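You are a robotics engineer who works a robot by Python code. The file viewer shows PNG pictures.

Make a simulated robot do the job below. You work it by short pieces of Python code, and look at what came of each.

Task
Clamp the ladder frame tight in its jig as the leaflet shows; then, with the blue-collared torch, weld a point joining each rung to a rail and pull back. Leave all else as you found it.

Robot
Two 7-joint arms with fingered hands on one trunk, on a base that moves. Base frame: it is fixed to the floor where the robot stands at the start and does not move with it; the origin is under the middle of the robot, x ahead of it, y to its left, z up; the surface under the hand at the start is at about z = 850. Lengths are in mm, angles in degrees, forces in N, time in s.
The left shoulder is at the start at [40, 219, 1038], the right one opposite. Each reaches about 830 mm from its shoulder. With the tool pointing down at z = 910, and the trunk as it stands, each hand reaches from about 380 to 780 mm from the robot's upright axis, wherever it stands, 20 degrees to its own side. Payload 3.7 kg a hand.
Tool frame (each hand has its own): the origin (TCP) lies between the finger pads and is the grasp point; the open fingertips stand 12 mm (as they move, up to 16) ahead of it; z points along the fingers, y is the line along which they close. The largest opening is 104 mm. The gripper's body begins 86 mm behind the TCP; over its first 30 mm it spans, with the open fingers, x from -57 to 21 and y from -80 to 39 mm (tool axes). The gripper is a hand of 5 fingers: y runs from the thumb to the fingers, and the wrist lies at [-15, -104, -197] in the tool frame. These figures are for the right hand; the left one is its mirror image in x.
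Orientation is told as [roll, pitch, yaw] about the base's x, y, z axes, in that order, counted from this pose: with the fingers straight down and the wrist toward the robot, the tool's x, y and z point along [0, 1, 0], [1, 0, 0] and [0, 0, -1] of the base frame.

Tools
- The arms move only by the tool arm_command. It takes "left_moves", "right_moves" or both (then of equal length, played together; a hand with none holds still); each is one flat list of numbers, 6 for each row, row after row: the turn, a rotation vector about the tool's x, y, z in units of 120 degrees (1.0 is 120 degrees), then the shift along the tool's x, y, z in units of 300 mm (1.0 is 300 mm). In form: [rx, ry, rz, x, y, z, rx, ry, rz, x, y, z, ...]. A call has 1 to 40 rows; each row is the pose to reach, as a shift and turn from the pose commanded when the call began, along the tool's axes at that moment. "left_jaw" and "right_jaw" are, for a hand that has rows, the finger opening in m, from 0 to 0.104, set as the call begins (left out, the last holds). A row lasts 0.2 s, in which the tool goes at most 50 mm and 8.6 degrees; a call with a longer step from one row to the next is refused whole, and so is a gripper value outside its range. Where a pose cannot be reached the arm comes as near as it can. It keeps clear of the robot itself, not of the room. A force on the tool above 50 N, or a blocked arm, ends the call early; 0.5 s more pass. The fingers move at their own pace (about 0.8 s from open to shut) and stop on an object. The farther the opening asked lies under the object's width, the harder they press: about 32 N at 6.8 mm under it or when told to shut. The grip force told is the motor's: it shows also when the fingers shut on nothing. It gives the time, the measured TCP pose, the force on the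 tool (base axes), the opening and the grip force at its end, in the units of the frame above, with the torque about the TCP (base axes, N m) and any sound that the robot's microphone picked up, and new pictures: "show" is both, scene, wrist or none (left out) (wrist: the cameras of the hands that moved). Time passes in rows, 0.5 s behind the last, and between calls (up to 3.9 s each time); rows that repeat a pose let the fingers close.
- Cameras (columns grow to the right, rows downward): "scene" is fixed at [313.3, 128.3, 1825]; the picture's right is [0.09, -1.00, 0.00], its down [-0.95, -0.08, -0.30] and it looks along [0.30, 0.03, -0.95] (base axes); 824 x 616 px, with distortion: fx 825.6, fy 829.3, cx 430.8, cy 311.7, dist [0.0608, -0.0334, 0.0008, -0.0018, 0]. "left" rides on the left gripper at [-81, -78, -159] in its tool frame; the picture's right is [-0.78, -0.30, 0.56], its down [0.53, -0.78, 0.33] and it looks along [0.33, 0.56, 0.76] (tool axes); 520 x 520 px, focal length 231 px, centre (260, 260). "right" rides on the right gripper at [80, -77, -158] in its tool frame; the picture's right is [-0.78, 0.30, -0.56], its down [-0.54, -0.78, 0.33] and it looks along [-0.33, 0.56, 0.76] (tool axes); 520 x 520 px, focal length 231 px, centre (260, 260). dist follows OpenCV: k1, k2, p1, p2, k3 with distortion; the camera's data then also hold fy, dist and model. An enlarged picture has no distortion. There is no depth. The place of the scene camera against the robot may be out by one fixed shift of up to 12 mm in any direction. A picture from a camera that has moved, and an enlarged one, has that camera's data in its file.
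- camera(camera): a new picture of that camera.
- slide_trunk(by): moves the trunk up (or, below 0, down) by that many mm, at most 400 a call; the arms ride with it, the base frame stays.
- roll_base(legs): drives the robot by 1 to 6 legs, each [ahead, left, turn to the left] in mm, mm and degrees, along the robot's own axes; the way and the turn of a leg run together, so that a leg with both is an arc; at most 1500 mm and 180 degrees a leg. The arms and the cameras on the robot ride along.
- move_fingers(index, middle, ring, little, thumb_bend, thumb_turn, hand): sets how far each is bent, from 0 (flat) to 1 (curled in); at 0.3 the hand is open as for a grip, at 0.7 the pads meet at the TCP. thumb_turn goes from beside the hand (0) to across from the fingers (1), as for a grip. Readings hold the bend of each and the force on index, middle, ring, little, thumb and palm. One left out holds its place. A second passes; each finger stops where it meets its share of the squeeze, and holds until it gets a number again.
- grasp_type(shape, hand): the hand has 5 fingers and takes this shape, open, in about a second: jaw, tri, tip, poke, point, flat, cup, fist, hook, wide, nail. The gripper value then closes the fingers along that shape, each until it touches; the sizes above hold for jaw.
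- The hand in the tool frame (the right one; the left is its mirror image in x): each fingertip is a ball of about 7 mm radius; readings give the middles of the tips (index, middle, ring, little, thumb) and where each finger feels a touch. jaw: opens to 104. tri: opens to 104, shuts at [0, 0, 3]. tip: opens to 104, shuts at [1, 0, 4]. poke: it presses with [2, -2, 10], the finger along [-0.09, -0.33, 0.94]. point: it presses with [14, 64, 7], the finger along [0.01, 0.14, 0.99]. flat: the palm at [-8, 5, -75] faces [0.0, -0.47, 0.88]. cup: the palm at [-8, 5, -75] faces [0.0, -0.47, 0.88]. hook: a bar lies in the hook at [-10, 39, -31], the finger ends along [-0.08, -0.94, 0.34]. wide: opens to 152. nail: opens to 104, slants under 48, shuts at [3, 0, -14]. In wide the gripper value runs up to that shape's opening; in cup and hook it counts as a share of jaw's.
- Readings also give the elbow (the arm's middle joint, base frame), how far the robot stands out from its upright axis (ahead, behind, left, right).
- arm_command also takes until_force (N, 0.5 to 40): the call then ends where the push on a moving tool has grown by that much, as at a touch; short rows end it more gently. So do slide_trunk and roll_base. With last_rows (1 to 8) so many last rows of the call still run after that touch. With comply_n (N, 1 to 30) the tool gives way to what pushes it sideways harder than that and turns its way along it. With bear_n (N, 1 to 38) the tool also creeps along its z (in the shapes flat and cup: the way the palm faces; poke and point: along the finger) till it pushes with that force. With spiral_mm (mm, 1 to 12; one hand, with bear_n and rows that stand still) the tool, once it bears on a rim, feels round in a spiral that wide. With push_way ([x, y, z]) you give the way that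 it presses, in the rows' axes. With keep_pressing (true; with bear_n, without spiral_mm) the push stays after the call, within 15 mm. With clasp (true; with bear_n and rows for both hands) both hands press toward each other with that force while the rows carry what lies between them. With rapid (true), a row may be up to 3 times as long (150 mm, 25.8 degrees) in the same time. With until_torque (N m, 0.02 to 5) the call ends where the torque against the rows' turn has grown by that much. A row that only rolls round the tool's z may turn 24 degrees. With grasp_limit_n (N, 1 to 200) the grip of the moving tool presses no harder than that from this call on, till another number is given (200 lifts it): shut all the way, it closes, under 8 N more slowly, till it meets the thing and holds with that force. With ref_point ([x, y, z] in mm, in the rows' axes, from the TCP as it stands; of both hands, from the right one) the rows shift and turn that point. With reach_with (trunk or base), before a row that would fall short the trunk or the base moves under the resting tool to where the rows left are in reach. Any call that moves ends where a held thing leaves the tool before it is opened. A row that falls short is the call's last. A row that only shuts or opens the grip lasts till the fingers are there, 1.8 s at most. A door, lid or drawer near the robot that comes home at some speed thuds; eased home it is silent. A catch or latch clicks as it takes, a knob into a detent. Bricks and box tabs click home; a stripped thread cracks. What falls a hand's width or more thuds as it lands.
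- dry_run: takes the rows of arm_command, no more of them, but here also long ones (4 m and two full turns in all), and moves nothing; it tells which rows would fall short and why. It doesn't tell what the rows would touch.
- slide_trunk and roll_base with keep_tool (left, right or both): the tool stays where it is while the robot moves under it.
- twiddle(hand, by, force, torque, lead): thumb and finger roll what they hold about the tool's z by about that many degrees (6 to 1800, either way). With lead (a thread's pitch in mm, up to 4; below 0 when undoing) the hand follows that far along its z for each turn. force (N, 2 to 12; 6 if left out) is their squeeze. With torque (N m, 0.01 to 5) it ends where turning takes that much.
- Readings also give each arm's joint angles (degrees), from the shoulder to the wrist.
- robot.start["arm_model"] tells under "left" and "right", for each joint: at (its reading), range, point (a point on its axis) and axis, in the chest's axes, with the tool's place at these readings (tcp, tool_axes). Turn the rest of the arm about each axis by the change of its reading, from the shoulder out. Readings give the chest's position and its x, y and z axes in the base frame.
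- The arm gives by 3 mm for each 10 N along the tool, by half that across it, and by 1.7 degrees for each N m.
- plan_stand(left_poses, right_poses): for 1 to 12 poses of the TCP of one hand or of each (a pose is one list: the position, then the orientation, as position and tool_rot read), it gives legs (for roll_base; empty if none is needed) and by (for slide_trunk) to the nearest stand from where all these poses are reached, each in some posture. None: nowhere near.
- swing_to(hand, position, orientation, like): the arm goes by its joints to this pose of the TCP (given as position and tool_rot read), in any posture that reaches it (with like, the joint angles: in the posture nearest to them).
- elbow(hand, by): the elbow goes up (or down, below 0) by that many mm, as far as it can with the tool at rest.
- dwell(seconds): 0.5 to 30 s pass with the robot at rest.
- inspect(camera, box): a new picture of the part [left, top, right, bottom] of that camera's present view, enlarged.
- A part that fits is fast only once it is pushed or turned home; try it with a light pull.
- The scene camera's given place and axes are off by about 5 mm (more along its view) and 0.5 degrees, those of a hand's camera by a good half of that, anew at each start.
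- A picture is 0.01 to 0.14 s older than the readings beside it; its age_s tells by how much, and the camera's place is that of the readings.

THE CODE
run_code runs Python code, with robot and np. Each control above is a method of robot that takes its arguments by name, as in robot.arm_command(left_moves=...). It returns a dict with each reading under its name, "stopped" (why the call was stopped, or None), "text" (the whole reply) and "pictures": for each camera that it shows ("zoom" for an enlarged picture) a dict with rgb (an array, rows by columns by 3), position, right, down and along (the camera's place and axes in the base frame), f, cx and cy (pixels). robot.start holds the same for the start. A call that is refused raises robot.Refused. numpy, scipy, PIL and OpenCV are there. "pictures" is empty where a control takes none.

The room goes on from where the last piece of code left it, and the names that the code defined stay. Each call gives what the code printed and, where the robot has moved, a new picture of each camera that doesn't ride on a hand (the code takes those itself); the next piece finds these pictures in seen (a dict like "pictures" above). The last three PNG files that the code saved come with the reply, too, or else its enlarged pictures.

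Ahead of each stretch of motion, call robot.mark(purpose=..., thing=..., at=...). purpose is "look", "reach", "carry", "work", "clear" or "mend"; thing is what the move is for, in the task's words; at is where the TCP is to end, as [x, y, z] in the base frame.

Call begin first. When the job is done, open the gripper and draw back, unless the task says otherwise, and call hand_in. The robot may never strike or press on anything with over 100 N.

Request:
begin()

```text
The code runs in /workdir/runs/start0.
time: 0.0
left_position: [490.2, 262.4, 1044.6]
left_tool_rot: [0.0, 0.1, 0.0]
left_force: [-0.2, 1.1, 0.2]
left_ft_torque: [-0.06, 0.0, 0.0]
left_finger_gap: 103.7
left_grip_force: 0.1
left_shape: jaw
left_bend: [0.3, 0.3, 0.3, 0.3, 0.3, 0.97]
left_finger forces: [0.0, 0.1, 0.1, 0.1, 0.0, 0.0]
left_fingertips: [[-5.7, 57.6, 2.7], [11.0, 59.3, 4.2], [27.8, 59.0, 0.1], [43.4, 56.6, -19.2], [-0.1, -60.5, 1.8]]
left_joint angles: [82.0, 44.4, -35.0, 104.6, 62.9, -114.4, 39.0]
left_elbow: [275.7, 434.5, 1022.3]
right_position: [514.3, -162.4, 1060.8]
right_tool_rot: [0.1, 0.1, -0.1]
right_force: [0.2, 0.3, 0.1]
right_ft_torque: [0.02, 0.02, -0.03]
right_finger_gap: 103.6
right_grip_force: 0.1
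right_shape: jaw
right_bend: [0.3, 0.3, 0.3, 0.3, 0.3, 0.97]
right_finger forces: [0.0, 0.0, 0.0, 0.0, 0.1, 0.0]
right_fingertips: [[5.6, 57.5, 3.8], [-11.4, 58.6, 3.9], [-28.6, 58.8, 0.3], [-42.6, 57.0, -19.0], [-0.7, -59.4, 1.7]]
right_joint angles: [95.9, 34.5, -54.3, 98.0, -114.0, 108.5, -128.5]
right_elbow: [307.8, -386.1, 1076.1]
trunk travel left (down, up): [-275.0, 196.0]
robot x, y, heading: [-0.4, -3.6, -0.1]
stands out: [590.0, 409.0, 513.0, 463.0]
chest position: [3.7, 0.8, 1036.0]
chest axes: [[1.0, 0.0, -0.0019], [0.0, 1.0, -0.0004], [0.0019, 0.0004, 1.0]]
at 0 s; pictures: scene
```

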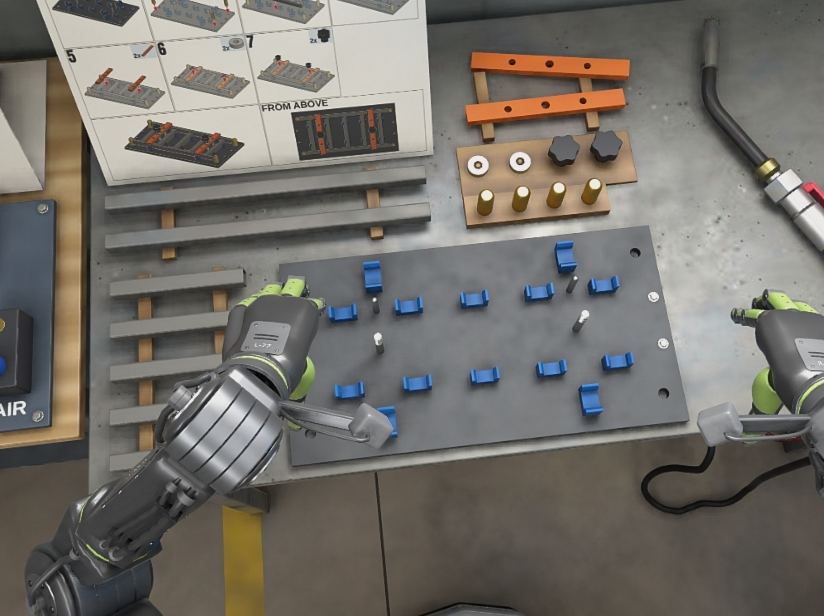

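```python
from PIL import Image
import json
print(robot.start.keys())
print(robot.start['arm_model'])
def save(p,name):
    Image.fromarray(np.asarray(p['rgb']).astype(np.uint8)).save(name)
r=robot.inspect(camera='scene',box=[30,0,440,200]); 
print(r['pictures'].keys())
p=r['pictures']['zoom']; print({k:v for k,v in p.items() if k!='rgb'}, p['rgb'].shape); save(p,'z1.png')
r=robot.camera(camera='left'); save(r['pictures']['left'],'l.png')
r=robot.camera(camera='right'); save(r['pictures']['right'],'r.png')
print({k:v for k,v in robot.start['pictures']['scene'].items() if k!='rgb'})
```

```text
dict_keys(['stopped', 'text', 'time', 'left_position', 'left_tool_rot', 'left_force', 'left_ft_torque', 'left_finger_gap', 'left_grip_force', 'left_shape', 'left_bend', 'left_finger forces', 'left_fingertips', 'left_joint angles', 'left_elbow', 'right_position', 'right_tool_rot', 'right_force', 'right_ft_torque', 'right_finger_gap', 'right_grip_force', 'right_shape', 'right_bend', 'right_finger forces', 'right_fingertips', 'right_joint angles', 'right_elbow', 'trunk travel left (down, up)', 'robot x, y, heading', 'stands out', 'chest position', 'chest axes', 'pictures', 'arm_model'])
{'left': {'at': [82.03, 44.39, -35.03, 104.57, 62.9, -114.35, 38.97], 'range': [[-66.0, 170.0], [-23.0, 147.0], [-147.0, 147.0], [2.0, 144.0], [-164.0, 164.0], [-115.0, 115.0], [-172.0, 172.0]], 'point': [[38.0, 150.2, 0.7], [38.0, 218.7, 0.8], [105.3, 285.3, -8.5], [272.7, 432.4, -15.0], [318.5, 390.2, 57.7], [381.3, 276.0, 208.3], [414.5, 276.1, 164.5]], 'axis': [[0.0, -1.0, -0.0004], [0.1368, -0.0004, 0.9906], [-0.7078, -0.6996, 0.0974], [0.489, -0.5848, -0.6472], [-0.3153, 0.5733, -0.7563], [-0.5013, -0.7773, -0.3802], [-0.6041, -0.0003, 0.7969]], 'slides': [False, False, False, False, False, False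, False], 'tcp': [486.3, 261.1, 11.4], 'tool_axes': [[0.0001, 1.0, 0.0004], [1.0, -0.0001, 0.0029], [0.0029, 0.0004, -1.0]]}, 'right': {'at': [95.9, 34.49, -54.34, 97.96, -114.01, 108.5, -128.55], 'range': [[-66.0, 170.0], [-23.0, 147.0], [-147.0, 147.0], [2.0, 144.0], [-164.0, 164.0], [-115.0, 115.0], [-172.0, 172.0]], 'point': [[38.0, -151.1, 0.6], [38.0, -219.6, 0.6], [116.0, -273.5, 8.8], [305.9, -385.8, 40.4], [349.4, -325.7, 101.0], [405.0, -178.1, 222.5], [438.2, -178.1, 178.7]], 'axis': [[0.0, -1.0, -0.0004], [0.1046, 0.0004, -0.9945], [0.8197, -0.5663, 0.086], [-0.4133, -0.4808, 0.7733], [0.2792, 0.7414, 0.6102], [-0.6236, 0.6232, -0.4719], [0.6039, 0.0006, -0.7971]], 'slides': [False, False, False, False, False, False, False], 'tcp': [510.0, -163.0, 25.6], 'tool_axes': [[-0.0003, 1.0, 0.0006], [1.0, 0.0003, 0.0026], [0.0026, 0.0006, -1.0]]}}
dict_keys(['zoom'])
{'position': array([ 313.3,  128.3, 1825. ]), 'right': array([ 0.0871, -0.9962,  0.    ]), 'down': array([-0.9506, -0.0831, -0.2992]), 'along': array([ 0.2981,  0.0261, -0.9542]), 'f': 1683.8, 'cx': 804.9, 'cy': 645.1, 'age_s': 0.112} (613, 824, 3)
{'position': array([ 313.3,  128.3, 1825. ]), 'right': array([ 0.0871, -0.9962,  0.    ]), 'down': array([-0.9506, -0.0831, -0.2992]), 'along': array([ 0.2981,  0.0261, -0.9542]), 'f': 825.6, 'cx': 430.8, 'cy': 311.7, 'fy': 829.3, 'dist': array([ 0.0608, -0.0334,  0.0008, -0.0018,  0.    ]), 'model': 'radial', 'age_s': 0.112}
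at 0 s; pictures: z1.png, l.png, r.png
```

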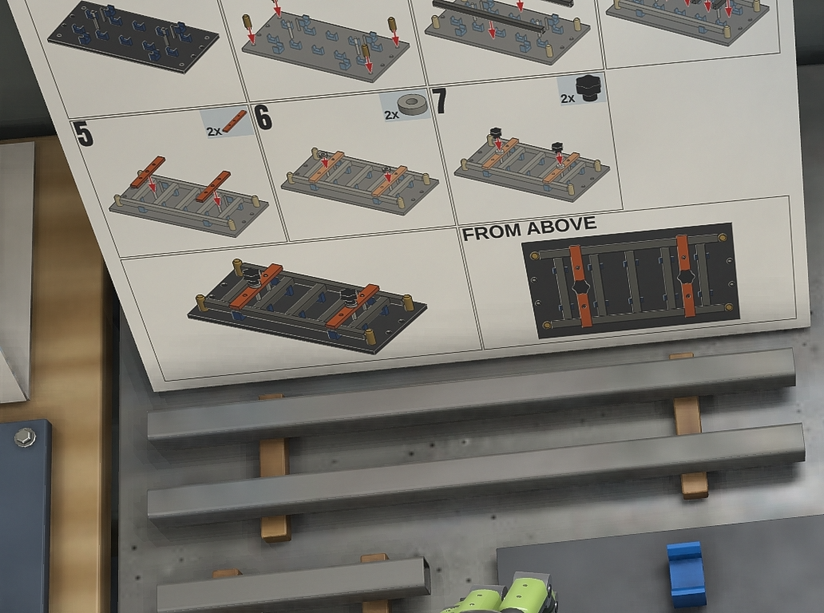

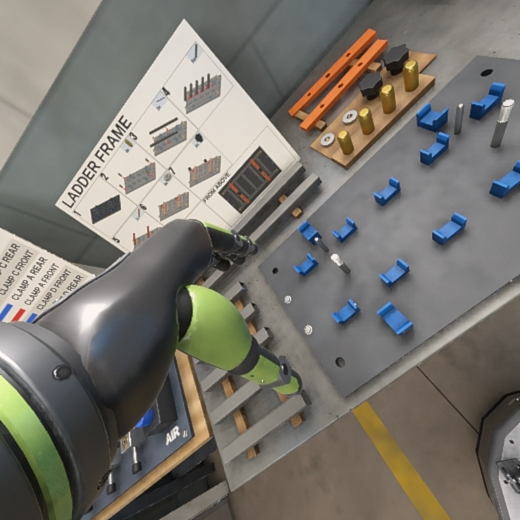

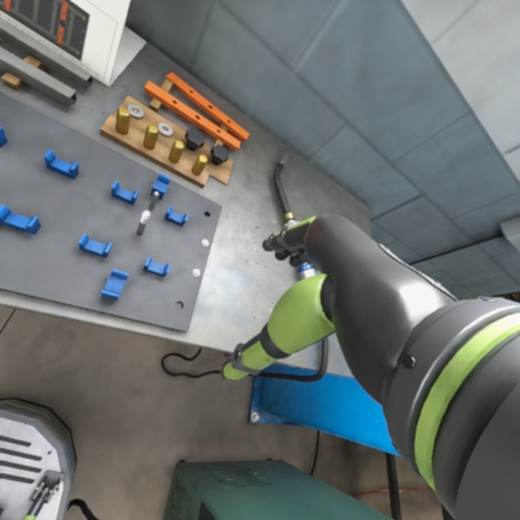

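```python
def zoom(cam,box,name):
    r=robot.inspect(camera=cam,box=box); p=r['pictures']['zoom']; save(p,name); return p
zoom('left',[50,10,310,270],'z1.png')
zoom('left',[120,40,240,160],'z2.png')
zoom('left',[70,130,190,250],'z3.png')
```

```text
at 0 s; pictures: z1.png, z2.png, z3.png
```

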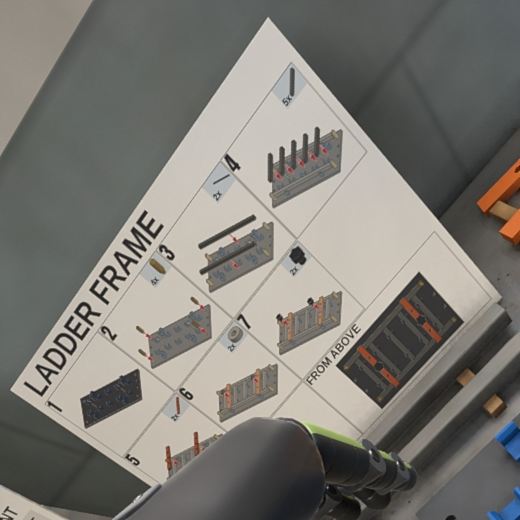

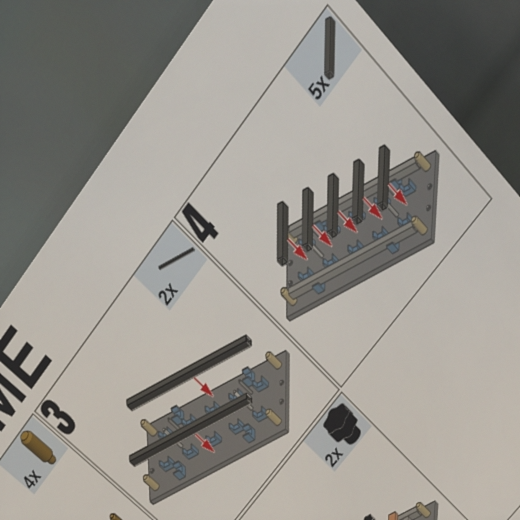

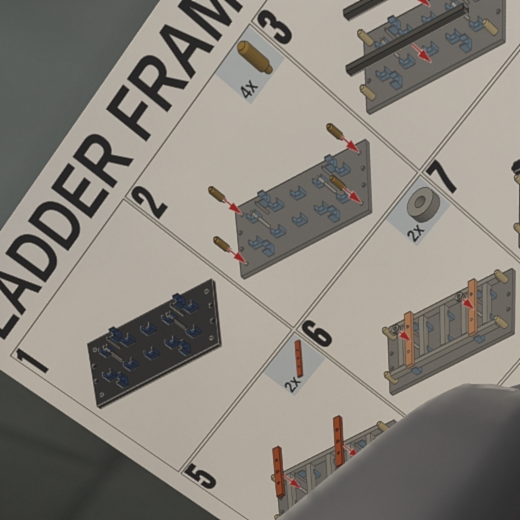

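```python
zoom('scene',[110,95,260,185],'z1.png')
zoom('scene',[275,85,425,175],'z2.png')
zoom('scene',[450,40,650,240],'z3.png')
```

```text
at 0 s; pictures: z1.png, z2.png, z3.png
```

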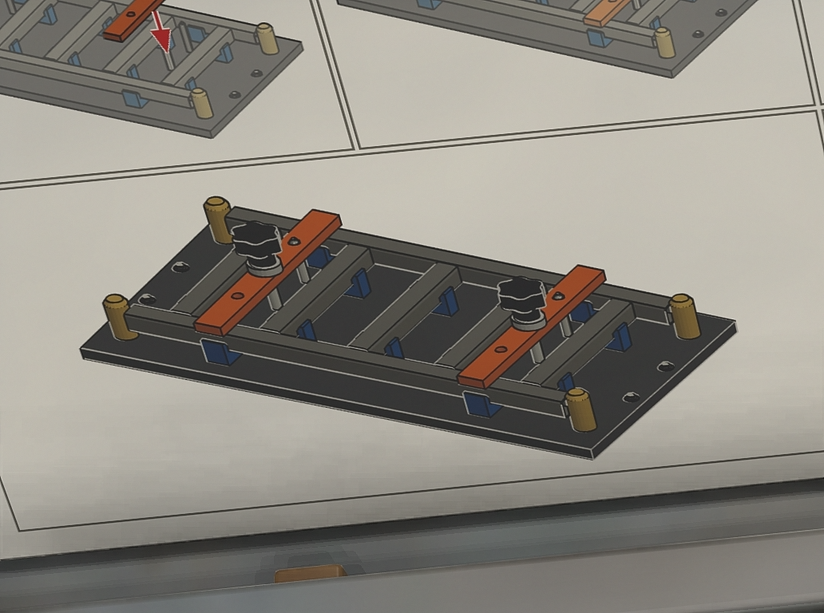

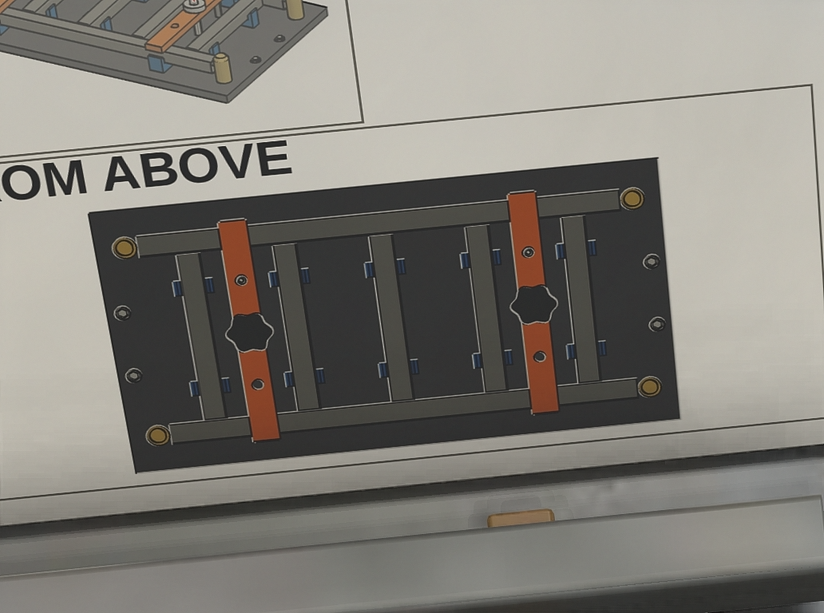

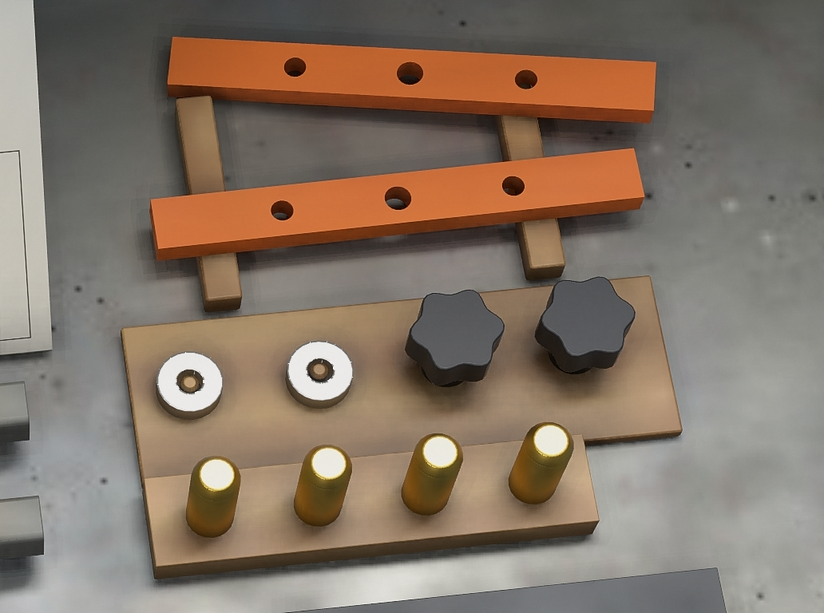

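```python
zoom('scene',[490,215,700,435],'z1.png')
zoom('scene',[270,240,490,470],'z2.png')
zoom('scene',[624,0,824,300],'z3.png')
```

```text
at 0 s; pictures: z1.png, z2.png, z3.png
```

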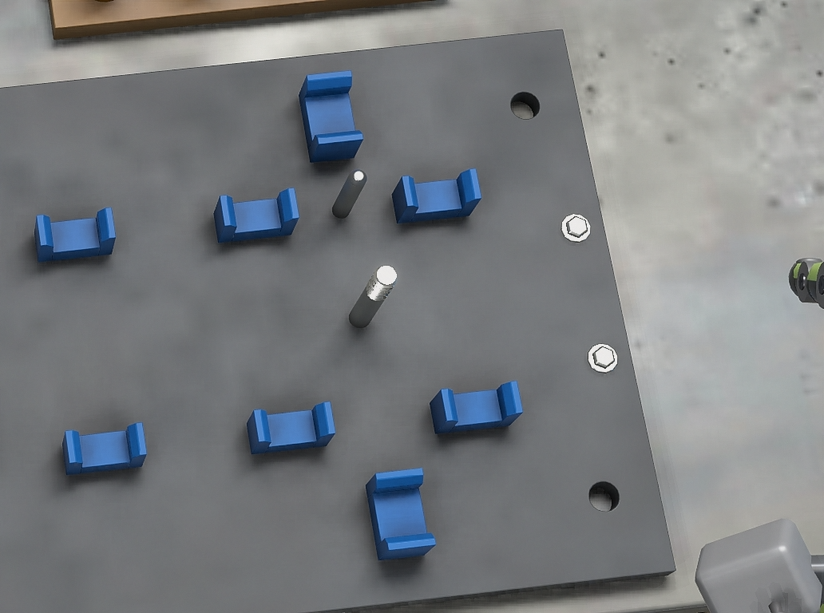

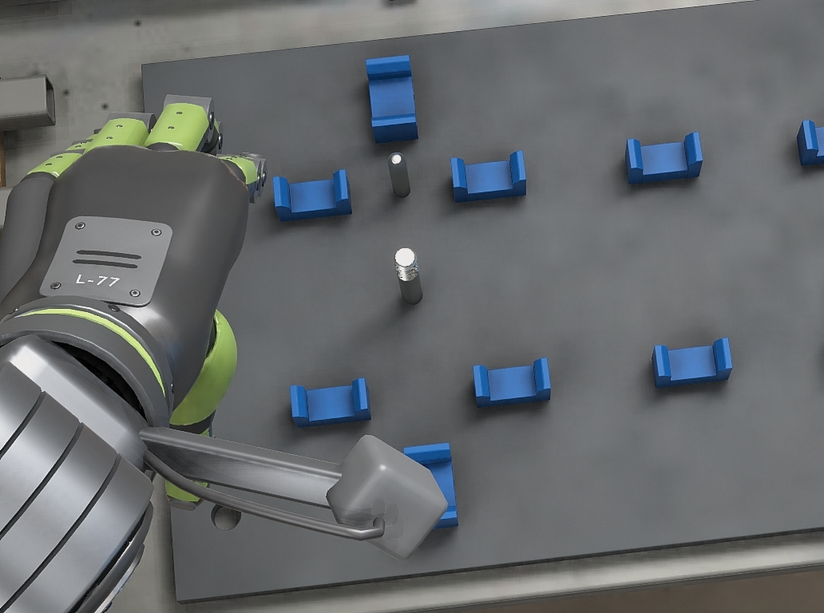

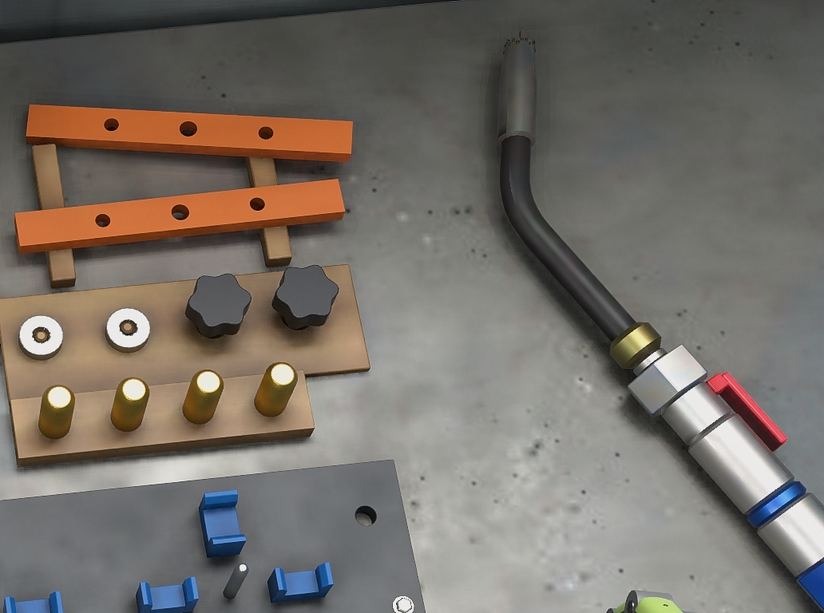

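```python
zoom('right',[230,140,390,300],'z1.png')
zoom('right',[140,260,400,520],'z2.png')
zoom('left',[0,220,260,520],'z3.png')
```

```text
at 0 s; pictures: z1.png, z2.png, z3.png
```

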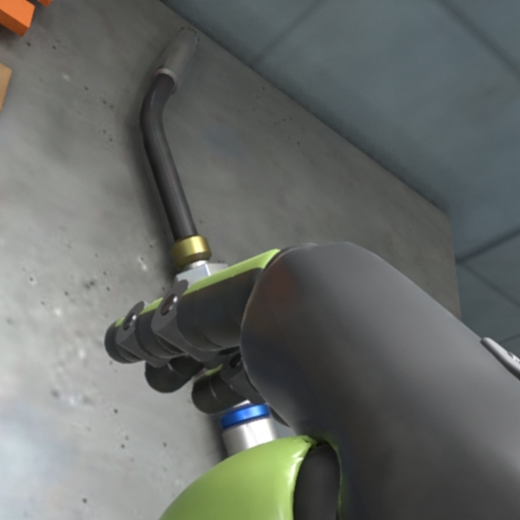

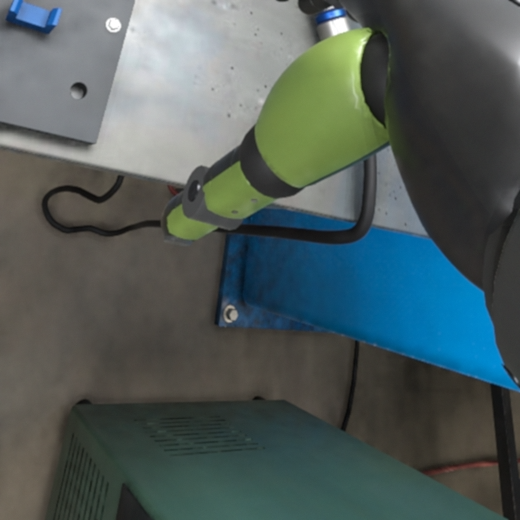

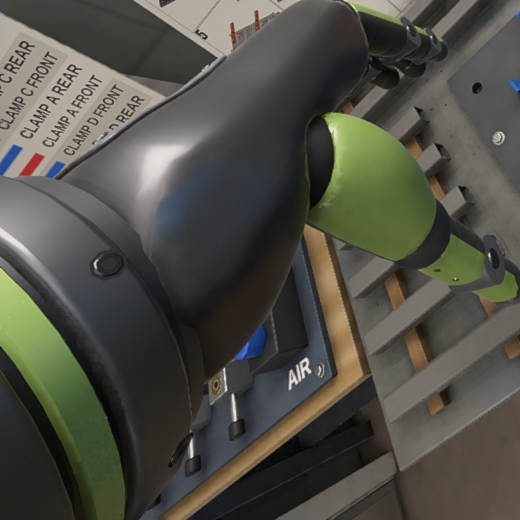

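```python
import cv2, pickle
from scipy.spatial.transform import Rotation as Rot
from PIL import ImageDraw
np.set_printoptions(precision=2,suppress=True,linewidth=160)
R0=np.array([[0,1,0],[1,0,0],[0,0,-1.]]).T
def rpy2R(rpy): return Rot.from_euler('xyz',rpy,degrees=True).as_matrix()@R0
def R2rpy(R): return Rot.from_matrix(R@R0.T).as_euler('xyz',degrees=True)
ST=dict(robot.start)
def upd(r):
    for k,v in r.items():
        if k not in('pictures','text'): ST[k]=v
    return r
def pose(h): return np.array(ST[h+'_position'],float), rpy2R(ST[h+'_tool_rot'])
PICS={}
def zoom(cam,box,name=None,key=None):
    r=robot.inspect(camera=cam,box=[int(b) for b in box]); p=dict(r['pictures']['zoom']); p['cam']=cam
    if cam!='scene': p['tool']=pose(cam)
    if name: save(p,name)
    if key: PICS[key]=p
    return p
def camR(p):
    M=np.array([p['right'],p['down'],p['along']],float).T
    U,_,Vt=np.linalg.svd(M); return U@Vt
def ray0(p,uv):
    if 'dist' in p:
        K=np.array([[p['f'],0,p['cx']],[0,p['fy'],p['cy']],[0,0,1.]])
        x=cv2.undistortPoints(np.array([[uv]],float),K,np.array(p['dist'],float))[0,0]
    else: x=np.array([(uv[0]-p['cx'])/p['f'],(uv[1]-p['cy'])/p['f']])
    return np.array([x[0],x[1],1.])
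CORR={'scene':np.zeros(6),'left':np.zeros(6),'right':np.zeros(6)}
def campose(p,corr=None):
    c=(corr or CORR)[p.get('cam','scene')]
    R=camR(p); 
    return np.array(p['position'],float)+R@c[:3], R@Rot.from_rotvec(np.radians(c[3:])).as_matrix()
def onz(p,uv,z):
    o,R=campose(p); d=R@ray0(p,uv); return o+d*(z-o[2])/d[2]
def proj(p,X,corr=None):
    o,R=campose(p,corr); x=(np.atleast_2d(X)-o)@R
    if 'dist' in p:
        K=np.array([[p['f'],0,p['cx']],[0,p['fy'],p['cy']],[0,0,1.]])
        uv=cv2.projectPoints(x,np.zeros(3),np.zeros(3),K,np.array(p['dist'],float))[0][:,0]
    else: uv=np.c_[p['f']*x[:,0]/x[:,2]+p['cx'],p['f']*x[:,1]/x[:,2]+p['cy']]
    return uv if np.ndim(X)>1 else uv[0]
def tri(obs):
    A=np.zeros((3,3));b=np.zeros(3);L=[]
    for p,uv in obs:
        o,R=campose(p); d=R@ray0(p,uv); d/=np.linalg.norm(d); P=np.eye(3)-np.outer(d,d); A+=P;b+=P@o;L.append((o,P))
    X=np.linalg.solve(A,b); return X,[round(float(np.linalg.norm(P@(X-o))),2) for o,P in L]
S0=dict(robot.start['pictures']['scene']);S0['cam']='scene'
L0=dict(robot.camera(camera='left')['pictures']['left']);L0['cam']='left';L0['tool']=pose('left')
Rr0=dict(robot.camera(camera='right')['pictures']['right']);Rr0['cam']='right';Rr0['tool']=pose('right')
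print({k:v for k,v in L0.items() if k!='rgb'})
print({k:v for k,v in Rr0.items() if k!='rgb'})
print('holeRR',tri([(S0,(635,252)),(L0,(486,72)),(Rr0,(208,213))]))
print('holeFR',tri([(S0,(663,393)),(Rr0,(180,305))]))
print('holeFL',tri([(S0,(311,434)),(L0,(340,362))]))
print('studR',tri([(S0,(585,314)),(L0,(510,102)),(Rr0,(147,214))]))
print('studL',tri([(S0,(378,336)),(L0,(335,257))]))
zoom('left',[250,210,420,380],'z1.png','L0a')
zoom('left',[350,20,520,190],'z2.png','L0b')
zoom('right',[80,160,250,330],'z3.png','R0a')
```

```text
{'position': array([ 412.7,  180.6, 1205.7]), 'right': array([-0.3 , -0.78, -0.56]), 'down': array([-0.78,  0.53, -0.33]), 'along': array([ 0.55,  0.33, -0.76]), 'f': 230.6, 'cx': 260.0, 'cy': 260.0, 'age_s': 0.11, 'cam': 'left', 'tool': (array([ 490.2,  262.4, 1044.6]), array([[ 0.,  1., -0.],
       [ 1.,  0.,  0.],
       [ 0., -0., -1.]]))}
{'position': array([ 438.1,  -81.6, 1218.5]), 'right': array([ 0.3 , -0.78,  0.56]), 'down': array([-0.78, -0.53, -0.33]), 'along': array([ 0.56, -0.33, -0.76]), 'f': 230.6, 'cx': 260.0, 'cy': 260.0, 'age_s': 0.132, 'cam': 'right', 'tool': (array([ 514.3, -162.4, 1060.8]), array([[ 0.,  1., -0.],
       [ 1., -0.,  0.],
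       [ 0., -0., -1.]]))}
holeRR (array([709.97, -98.33, 868.56]), [7.41, 5.03, 5.67])
holeFR (array([ 559.8 , -149.69,  789.91]), [5.29, 5.29])
holeFL (array([452.58, 281.88, 842.16]), [4.58, 4.58])
studR (array([605.71, -30.87, 925.59]), [8.49, 5.73, 5.48])
studL (array([569.22, 209.12, 892.86]), [3.68, 3.68])
at 0 s; pictures: z1.png, z2.png, z3.png
```

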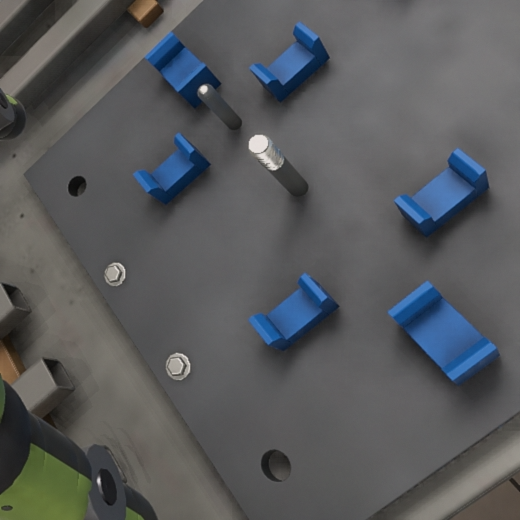

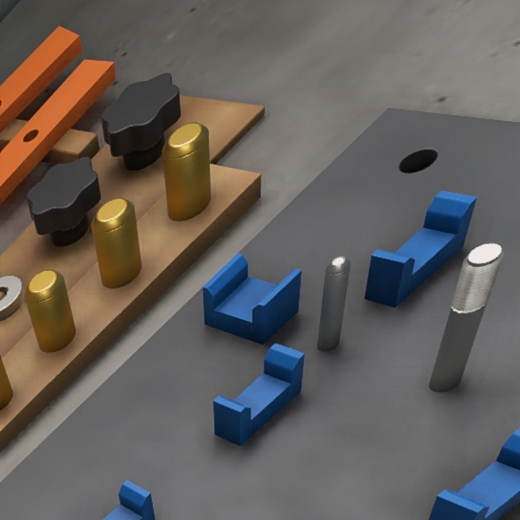

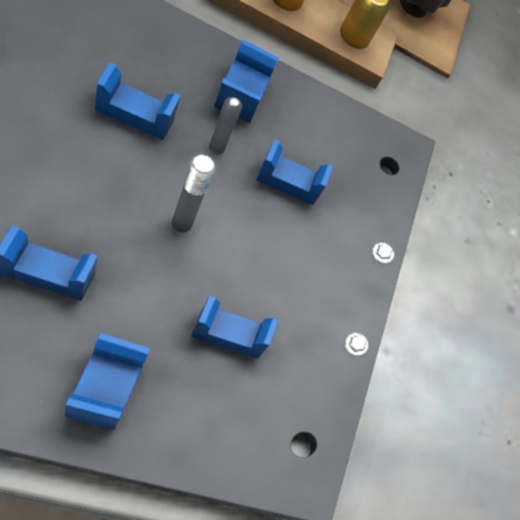

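```python
zoom('scene',[490,215,700,435],None,'S0a')
zoom('scene',[270,240,490,470],None,'S0b')
zoom('scene',[450,40,650,240],None,'S0c')
zoom('right',[90,60,260,230],'z1.png','R0b')
zoom('left',[275,20,435,180],'z2.png','L0c')
zoom('scene',[90,150,450,480],'z3.png','S0d')
print({k:v for k,v in PICS['S0d'].items() if k!='rgb'})
print(list(PICS['L0c']['right']))
```

```text
{'position': array([ 313.3,  128.3, 1825. ]), 'right': array([ 0.09, -1.  ,  0.  ]), 'down': array([-0.95, -0.08, -0.3 ]), 'along': array([ 0.3 ,  0.03, -0.95]), 'f': 1544.3, 'cx': 709.1, 'cy': 300.6, 'age_s': 0.112, 'cam': 'scene'}
[np.float64(-0.2964), np.float64(-0.7765), np.float64(-0.5561)]
at 0 s; pictures: z1.png, z2.png, z3.png
```

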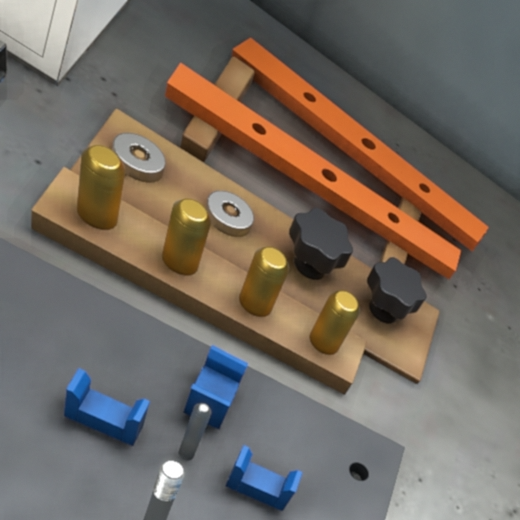

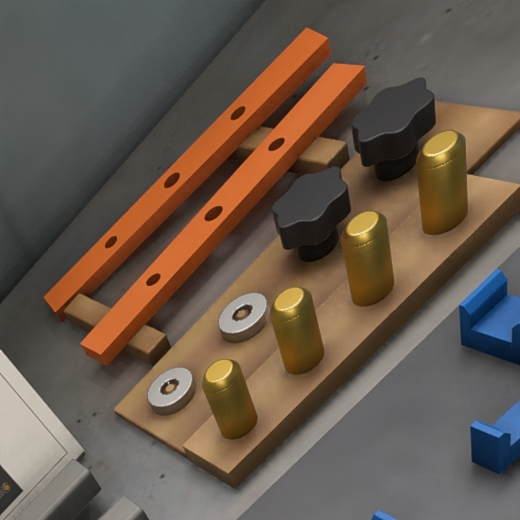

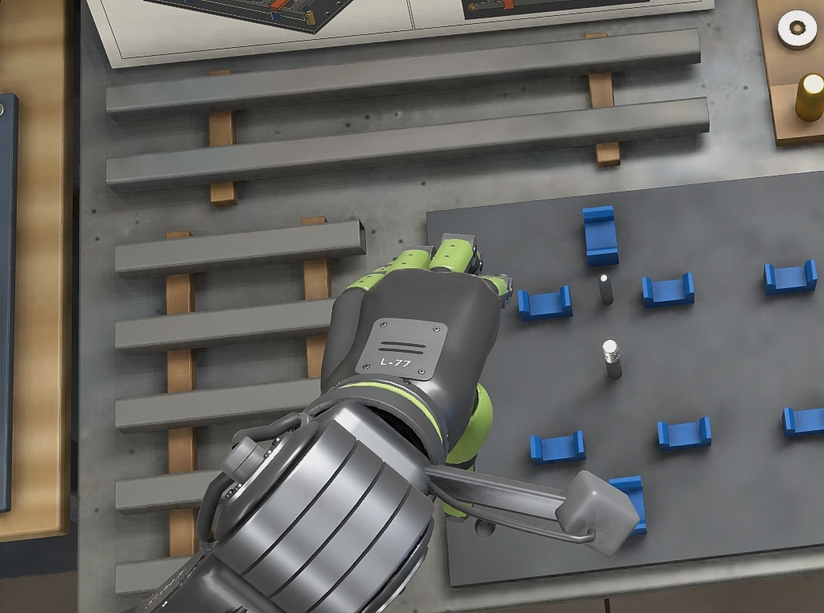

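```python
from scipy.optimize import least_squares
OBS=[]
def add(key,**kw):
    for n,uv in kw.items(): OBS.append((key,n,np.array(uv,float)))
add('S0a',hRR=(525,105),hFR=(604,496),bR1=(576,227),bR2=(603,357),studR=(386,275),guideR=(358.5,176),cRR=(563,30),cFR=(675,571))
add('S0b',hFL=(226,516),studL=(405.5,257),guideL=(396.5,158.5),cRL=(141.5,64.5),cFL=(176,599))
add('S0c',pin1=(217,474),pin2=(329,463),pin3=(440,452),pin4=(550,440),w1=(189,381),w2=(320,370),bn1=(282,210),bn2=(398,197.5),bn3=(513,185.5),bf1=(295,67),bf2=(410,73),bf3=(526,79))
add('L0a',hRL=(77,186),hFL=(276,465),studL=(259,145),guideL=(204,90),cRL=(24,174))
add('L0b',hRR=(418.5,160.5),cRR=(389,108),studR=(485,254),guideR=(339,261))
add('R0a',hRR=(389,165.5),hFR=(303.5,444),cRR=(435,141),studR=(203,163),guideR=(234,101.5),bR1=(384,251),bR2=(357.5,343))
add('R0b',pin1=(102,158),pin2=(191,211),pin3=(271,259),pin4=(345,302),w1=(139.5,152),w2=(231,209),bn1=(259.5,128.5),bn2=(329.5,175),bn3=(393.5,217),bf1=(309.5,97),bf2=(368.5,144),bf3=(425,188))
add('L0c',pin1=(220,370),pin2=(290,298),pin3=(366,223),pin4=(443,143),w1=(170,386),w2=(242,312),bn1=(153.5,279.5),bn2=(213.5,213),bn3=(276.5,144.5),bf1=(111,242),bf2=(172,180),bf3=(237.5,113))
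GROUPS=[['hRR','hFR','hFL','hRL','cRR','cFR','cRL','cFL'],['studL','studR'],['guideL','guideR'],['pin1','pin2','pin3','pin4'],['w1','w2'],['bn1','bn2','bn3'],['bR1','bR2']]
PTS={}
PRIOR=[]
def BA(verbose=True):
    names=sorted({n for _,n,_ in OBS})
    x0=[np.concatenate([CORR[c] for c in('scene','left','right')])]
    for n in names:
        if n not in PTS:
            k,_,uv=[o for o in OBS if o[1]==n][0]; PTS[n]=onz(PICS[k],uv,880)
        x0.append(PTS[n])
    # per-stand tool pose noise
    stands=sorted({(PICS[k]['cam'],)+tuple(np.round(PICS[k]['position'],1)) for k,_,_ in OBS if PICS[k]['cam']!='scene'})
    x0.append(np.zeros(6*len(stands)))
    x0=np.concatenate(x0); n0=18+3*len(names)
    sid={k:stands.index((PICS[k]['cam'],)+tuple(np.round(PICS[k]['position'],1))) for k,_,_ in OBS if PICS[k]['cam']!='scene'}
    keys=sorted({k for k,_,_ in OBS}); grp={k:[(names.index(n),uv) for kk,n,uv in OBS if kk==k] for k in keys}
    def f(x,split=False):
        corr=dict(scene=x[:6],left=x[6:12],right=x[12:18]); P=x[18:n0].reshape(-1,3); D=x[n0:].reshape(-1,6); res=[];det=[]
        for k in keys:
            p=PICS[k]; idx=[i for i,_ in grp[k]]; uv=np.array([u for _,u in grp[k]])
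            c=corr if k not in sid else {p['cam']:corr[p['cam']]+D[sid[k]]}
            e=proj(p,P[idx],c)-uv; res.append(e.ravel()/1.0)
            det+= [(k,names[i],ee) for i,ee in zip(idx,e)]
        if split: return det
        res+= [x[:3]/8,x[3:6]/0.4,x[6:9]/2,x[9:12]/0.25,x[12:15]/2,x[15:18]/0.25,(D[:,:3]/0.3).ravel(),(D[:,3:]/0.07).ravel()]
        for g in GROUPS:
            z=np.array([P[names.index(n),2] for n in g if n in names]); 
            if len(z)>1: res.append((z-z.mean())/0.15)
        for n,ax,v,s in PRIOR:
            if n in names: res.append([(P[names.index(n),ax]-v)/s])
        return np.concatenate(res)
    s=least_squares(f,x0,loss='soft_l1',f_scale=1.5)
    x=s.x; CORR.update(scene=x[:6],left=x[6:12],right=x[12:18])
    cov=np.linalg.inv(s.jac.T@s.jac); sd=np.sqrt(np.diag(cov))
    for i,n in enumerate(names):
        PTS[n]=x[18+3*i:21+3*i]
        if verbose: print(n,PTS[n],sd[18+3*i:21+3*i])
    print(CORR)
    det=f(x,True); print('rms',np.sqrt(np.mean([e@e for _,_,e in det])),[(k,n,e) for k,n,e in det if np.linalg.norm(e)>2.2])
BA()
```

```text
bR1 [ 656.24 -122.79  864.07] [5.53 3.23 8.12]
bR2 [ 597.8  -135.07  864.07] [4.82 3.3  8.13]
bf1 [971.2   71.09 863.71] [9.66 2.75 8.08]
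bf2 [970.4   21.19 867.48] [9.62 2.78 8.01]
bf3 [969.49 -28.52 871.59] [9.6  2.99 7.94]
bn1 [895.46  72.55 870.76] [8.49 2.57 7.83]
bn2 [906.23  23.72 870.76] [8.64 2.62 7.83]
bn3 [916.74 -24.86 870.76] [8.8  2.86 7.83]
cFL [413.05 291.41 860.26] [3.27 3.82 7.75]
cFR [ 507.77 -166.9   860.26] [3.85 3.6  7.75]
cRL [656.05 342.3  860.26] [5.5  4.55 7.75]
cRR [ 751.85 -116.48  860.25] [6.56 3.27 7.75]
guideL [606.54 214.91 905.34] [4.78 2.98 7.07]
guideR [655.77 -19.76 905.35] [5.28 2.28 7.06]
hFL [451.05 274.88 860.26] [3.46 3.61 7.75]
hFR [ 537.42 -136.75  860.26] [4.08 3.25 7.75]
hRL [627.16 312.09 860.26] [5.18 4.22 7.75]
hRR [ 713.4  -100.22  860.27] [6.07 3.06 7.75]
pin1 [754.16  92.59 902.21] [6.49 2.3  7.2 ]
pin2 [763.25  48.57 902.21] [6.61 2.25 7.2 ]
pin3 [771.83   4.55 902.2 ] [6.73 2.37 7.2 ]
pin4 [781.38 -39.23 902.2 ] [6.85 2.63 7.2 ]
studL [557.41 204.71 922.94] [4.25 2.82 6.81]
studR [606.85 -29.93 922.95] [4.7  2.24 6.81]
w1 [815.19 105.55 862.89] [7.4  2.5  7.83]
w2 [825.58  51.36 862.88] [7.53 2.42 7.83]
{'scene': array([-0.08,  5.95, -4.27,  0.17,  0.34, -0.35]), 'left': array([ 0.33, -2.77,  6.13, -0.17, -0.2 , -0.14]), 'right': array([-0.34,  1.43, -5.91, -0.15, -0.39,  0.23])}
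rms 0.6862486636233038 []
at 0 s; pictures: none, as the robot has not moved
```

```python
AM=robot.start['arm_model']
def fk(h,q):
    m=AM[h]; R=np.eye(3); t=np.zeros(3); pts=[];axs=[]
    for i in range(7):
        a=R@np.array(m['axis'][i]); p=R@np.array(m['point'][i])+t; pts.append(p);axs.append(a)
        Ri=Rot.from_rotvec(a/np.linalg.norm(a)*np.radians(q[i]-m['at'][i])).as_matrix()
        R=Ri@R; t=Ri@(t-p)+p
    return R@np.array(m['tcp'])+t, R@np.array(m['tool_axes']).T, np.array(pts), np.array(axs)
def ik(h,P,R,q0,it=150):
    rg=np.array(AM[h]['range']); q=np.array(q0,float); mid=rg.mean(1); half=(rg[:,1]-rg[:,0])/2
    for k in range(it):
        p,Rc,pts,axs=fk(h,q)
        e=np.r_[P-p,200*Rot.from_matrix(R@Rc.T).as_rotvec()]
        J=np.r_[np.cross(axs,p-pts).T,200*axs.T]
        Ji=J.T@np.linalg.inv(J@J.T+100*np.eye(6))
        n=(q-mid)/half
        dq=np.degrees(Ji@e)+(np.eye(7)-np.linalg.pinv(J)@J)@(-8*n**5)*(k<it-20)
        dq*=min(1,12/np.abs(dq).max()); q=np.clip(q+dq,rg[:,0],rg[:,1])
    p,Rc,pts,_=fk(h,q); err=np.linalg.norm(np.r_[P-p,200*Rot.from_matrix(R@Rc.T).as_rotvec()])
    return q,err,np.min(np.minimum(q-rg[:,0],rg[:,1]-q)),pts[3]
def jigfit():
    global JC,JY,JR
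    M={'hRR':(90,-210),'hFR':(-90,-210),'hRL':(90,210),'hFL':(-90,210),'studL':(0,120),'studR':(0,-120),'guideL':(50,120),'guideR':(50,-120)}
    A=np.array(list(M.values()),float);B=np.array([PTS[k][:2] for k in M])
    a=A-A.mean(0);b=B-B.mean(0); th=np.arctan2((a[:,0]*b[:,1]-a[:,1]*b[:,0]).sum(),(a*b).sum())
    JY=np.degrees(th);JR=Rot.from_euler('z',th).as_matrix();JC=np.r_[B.mean(0)-JR[:2,:2]@A.mean(0),0]
    print('jig',JC,JY,'res',np.abs(B-(A@JR[:2,:2].T+JC[:2])).max())
def J2B(p): return JC+JR@np.array(p,float)
def B2J(p): return JR.T@(np.array(p,float)-JC)
jigfit()
for n in PTS: print(n,B2J(PTS[n]))
p=PICS['S0d']
for n,uv in dict(rF1=(107,100),rF2=(699,41),rN1=(106,170),rN2=(708,109),g1a=(115,256),g1b=(361,232),g2a=(115,333),g3a=(115,412),g4a=(115,493),g5a=(115,575)).items(): print(n,B2J(onz(p,uv,884)))
for n,uv in dict(edge1=(330,478),edge2=(690,433),tl=(92,470),tip=(711,20),collar=(767,172),back=(600,17)).items(): print(n,B2J(onz(S0,uv,850)))
print('base front',onz(S0,(470,603),300),onz(S0,(470,603),100))
print('robot',B2J([0,0,0]))
zoom('right',[0,330,190,520],'z1.png')
zoom('left',[330,330,520,520],'z2.png')
```

```text
jig [582.21  87.43   0.  ] 11.838141495363798 res 0.664898146472467
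bR1 [  29.33 -220.93  864.07]
bR2 [ -30.39 -220.96  864.07]
bf1 [377.36 -95.79 863.71]
bf2 [ 366.35 -144.46  867.48]
bf3 [ 355.25 -192.93  871.59]
bn1 [303.53 -78.82 870.76]
bn2 [ 304.05 -128.82  870.76]
bn3 [ 304.37 -178.53  870.76]
cFL [-123.72  234.35  860.26]
cFR [-125.04 -233.64  860.26]
cRL [124.56 234.3  860.26]
cRR [ 124.2  -234.37  860.25]
guideL [ 49.96 119.79 905.34]
guideR [  50.   -120.    905.35]
hFL [-89.92 210.37 860.26]
hFR [ -89.83 -210.22  860.26]
hRL [ 90.08 210.66 860.26]
hRR [  89.9  -210.57  860.27]
pin1 [169.35 -30.22 902.21]
pin2 [169.22 -75.17 902.21]
pin3 [ 168.58 -120.01  902.2 ]
pin4 [ 168.94 -164.82  902.2 ]
studL [ -0.22 119.88 922.94]
studR [   0.03 -119.92  922.95]
w1 [231.74 -30.05 862.89]
w2 [230.79 -85.22 862.88]
rF1 [218.73 437.02 884.  ]
rF2 [218.13  40.22 884.  ]
rN1 [168.22 437.6  884.  ]
rN2 [167.54  39.94 884.  ]
g1a [107.42 431.74 884.  ]
g1b [106.12 273.65 884.  ]
g2a [ 55.36 431.74 884.  ]
g3a [  3.62 431.74 884.  ]
g4a [-47.77 431.74 884.  ]
g5a [-98.15 431.74 884.  ]
edge1 [-142.29  192.67  850.  ]
edge2 [-138.37 -234.52  850.  ]
tl [-100.33  463.16  850.  ]
tip [ 420.53 -381.57  850.  ]
collar [ 184.69 -404.86  850.  ]
back [ 443.38 -230.04  850.  ]
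base front [270.04  44.26 300.  ] [265.29  33.32 100.  ]
robot [-587.77   33.87    0.  ]
at 0 s; pictures: z1.png, z2.png
```

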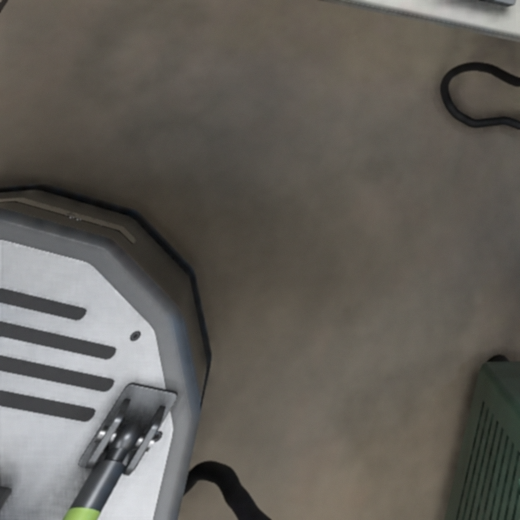

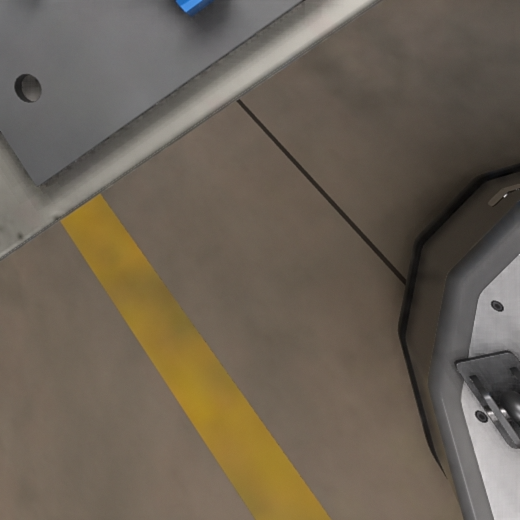

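```python
print('cable',B2J(onz(S0,(643,487),5)),B2J(onz(S0,(690,508),5)),B2J(onz(S0,(712,450),5)),B2J(onz(S0,(800,465),5)))
print('welder corner',B2J(onz(Rr0,(180,462),0)),B2J(onz(Rr0,(282,461),500)),B2J(onz(Rr0,(282,461),700)))
print('blue',B2J(onz(Rr0,(249,422),0)),B2J(onz(Rr0,(254,378),0)))
tasks=[('right','pin4',(169,-165,890),0),('right','pin3',(169,-120,890),0),('left','pin2',(169,-75,890),0),('left','pin2y',(169,-75,890),-20),
('right','hFR',(-90,-210,885),0),('right','hFRup',(-90,-210,950),0),('left','hFL',(-90,210,885),0),('left','railF',(218,238,875),0),('left','railpl',(-90,0,885),0),('left','railplup',(-90,0,960),0),
('left','rung5',(-98,352,875),0),('left','rung5up',(-98,352,960),0),('left','rungR',(0,-160,885),-90),('left','rungRup',(0,-160,960),-90),('left','rungL',(0,160,885),-90),('left','rungLup',(0,160,960),-90),
('right','barN',(304,-129,868),0),('right','barF',(366,-144,865),-13),('right','barR',(0,-120,900),90),('right','barL',(0,120,900),90),('right','barLup',(0,120,960),90),('right','knob',(0,120,930),0),('right','knob90',(0,-120,930),90),('right','w1',(231,-30,865),0)]
def test(u0,v0,dz,hd=0,tasks=tasks):
    out=[]
    Rh=Rot.from_euler('z',-hd,degrees=True).as_matrix()
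    for h,n,P,yaw in tasks:
        Pc=Rh@np.array([P[0]-u0,P[1]-v0,0])+[-3.7,0,P[2]-1036-dz]
        rpy=[0,0,yaw-hd] if np.isscalar(yaw) else [yaw[0],yaw[1],yaw[2]-hd]
        q,e,m,el=ik(h,Pc,rpy2R(rpy),AM[h]['at'],80)
        out.append(f"{n}:{'X%.0f'%e if e>1 else '%.0f'%m}")
    print(u0,v0,dz,' '.join(out))
for u0 in(-520,-470,-420):
    for dz in(0,80,160): test(u0,30,dz)
```

```text
cable [-134.77 -394.83    5.  ] [-188.8 -486.     5. ] [ -73.36 -560.09    5.  ] [-125.46 -741.69    5.  ]
welder corner [-510.16 -588.14    0.  ] [-378.47 -729.19  500.  ] [-323.46 -564.25  700.  ]
blue [-355.11 -906.51    0.  ] [-151.45 -902.72    0.  ]
-520 30 0 pin4:30 pin3:35 pin2:X76 pin2y:X8 hFR:13 hFRup:17 hFL:13 railF:34 railpl:28 railplup:29 rung5:16 rung5up:20 rungR:11 rungRup:8 rungL:30 rungLup:26 barN:X62 barF:X117 barR:X204 barL:X155 barLup:X152 knob:24 knob90:X198 w1:X10
-520 30 80 pin4:34 pin3:39 pin2:X79 pin2y:X31 hFR:13 hFRup:12 hFL:12 railF:33 railpl:25 railplup:28 rung5:16 rung5up:16 rungR:11 rungRup:11 rungL:35 rungLup:31 barN:X58 barF:X123 barR:X224 barL:X168 barLup:X158 knob:24 knob90:X216 w1:X13
-520 30 160 pin4:37 pin3:42 pin2:X75 pin2y:X34 hFR:17 hFRup:13 hFL:17 railF:22 railpl:21 railplup:24 rung5:21 rung5up:16 rungR:9 rungRup:11 rungL:39 rungLup:35 barN:X88 barF:X118 barR:X251 barL:X191 barLup:X172 knob:23 knob90:X240 w1:X27
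-470 30 0 pin4:40 pin3:45 pin2:11 pin2y:16 hFR:3 hFRup:7 hFL:2 railF:40 railpl:23 railplup:27 rung5:6 rung5up:11 rungR:17 rungRup:16 rungL:33 rungLup:28 barN:X16 barF:X72 barR:X171 barL:X113 barLup:X108 knob:25 knob90:X163 w1:31
-470 30 80 pin4:45 pin3:46 pin2:11 pin2y:16 hFR:2 hFRup:2 hFL:2 railF:47 railpl:22 railplup:22 rung5:6 rung5up:6 rungR:18 rungRup:17 rungL:37 rungLup:33 barN:X20 barF:X71 barR:X194 barL:X124 barLup:X115 knob:25 knob90:X185 w1:30
-470 30 160 pin4:40 pin3:39 pin2:8 pin2y:14 hFR:7 hFRup:3 hFL:7 railF:46 railpl:16 railplup:22 rung5:12 rung5up:6 rungR:16 rungRup:18 rungL:41 rungLup:37 barN:X34 barF:X96 barR:X220 barL:X142 barLup:X128 knob:23 knob90:X210 w1:27
-420 30 0 pin4:46 pin3:45 pin2:18 pin2y:23 hFR:X47 hFRup:X13 hFL:X49 railF:37 railpl:15 railplup:20 rung5:X21 rung5up:3 rungR:21 rungRup:20 rungL:34 rungLup:30 barN:25 barF:X27 barR:X142 barL:X75 barLup:X71 knob:25 knob90:X132 w1:40
-420 30 80 pin4:42 pin3:41 pin2:18 pin2y:23 hFR:X58 hFRup:X53 hFL:X56 railF:42 railpl:15 railplup:15 rung5:X20 rung5up:X20 rungR:21 rungRup:21 rungL:37 rungLup:35 barN:28 barF:X31 barR:X169 barL:X84 barLup:X77 knob:23 knob90:X159 w1:39
-420 30 160 pin4:33 pin3:32 pin2:17 pin2y:22 hFR:X14 hFRup:X54 hFL:X15 railF:50 railpl:12 railplup:15 rung5:4 rung5up:X22 rungR:21 rungRup:21 rungL:41 rungLup:37 barN:26 barF:X46 barR:X196 barL:X97 barLup:X87 knob:22 knob90:X185 w1:37
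at 0 s; pictures: none, as the robot has not moved
```

```python
def overlay(p,pts,name,rad=None,lines=None,labels=None):
    im=Image.fromarray(p['rgb'].astype(np.uint8)).copy(); d=ImageDraw.Draw(im); o,R=campose(p)
    for i,X in enumerate(pts):
        u,v=proj(p,X); d.line([u-4,v,u+4,v],fill=(255,0,0)); d.line([u,v-4,u,v+4],fill=(255,0,0))
        if labels: d.text((u+5,v+3),labels[i],fill=(255,255,0))
        if rad:
            w=np.array(X)-o; L=np.linalg.norm(w); w/=L; a=np.cross(w,[0.3,0.2,1]);a/=np.linalg.norm(a);b=np.cross(w,a)
            c=proj(p,np.array([X+rad*(np.cos(t)*a+np.sin(t)*b) for t in np.linspace(0,2*np.pi,40)])); d.line([tuple(x) for x in c],fill=(0,255,255))
    for L in lines or []:
        d.line([tuple(x) for x in proj(p,np.array(L,float))],fill=(255,0,255))
    if name: im.save(name)
    return im
def tipsB(h):
    P,R=pose(h); return [P+R@np.array(t) for t in ST[h+'_fingertips']]
def zat(cam,X,half,name=None,key=None):
    p=dict(robot.camera(camera=cam)['pictures'][cam]);p['cam']=cam
    u,v=proj(p,np.array(X,float)); H,W=p['rgb'].shape[:2]
    hx=half*(W/H); u=np.clip(u,hx,W-hx); v=np.clip(v,half,H-half)
    return zoom(cam,[round(u-hx),round(v-half),round(u+hx),round(v+half)],name,key)
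def montage(ims,name,cols=2):
    w=max(i.width for i in ims);h=max(i.height for i in ims); rows=(len(ims)+cols-1)//cols
    M=Image.new('RGB',(w*cols,h*rows))
    for k,i in enumerate(ims): M.paste(i,((k%cols)*w,(k//cols)*h))
    M.save(name)
ims=[]
for h in('left','right'):
    T=tipsB(h)
    for i in(0,4):
        p=zat(h,T[i],44); ims.append(overlay(p,T,None,7))
montage(ims,'m.png')
```

```text
at 0 s; pictures: m.png
```

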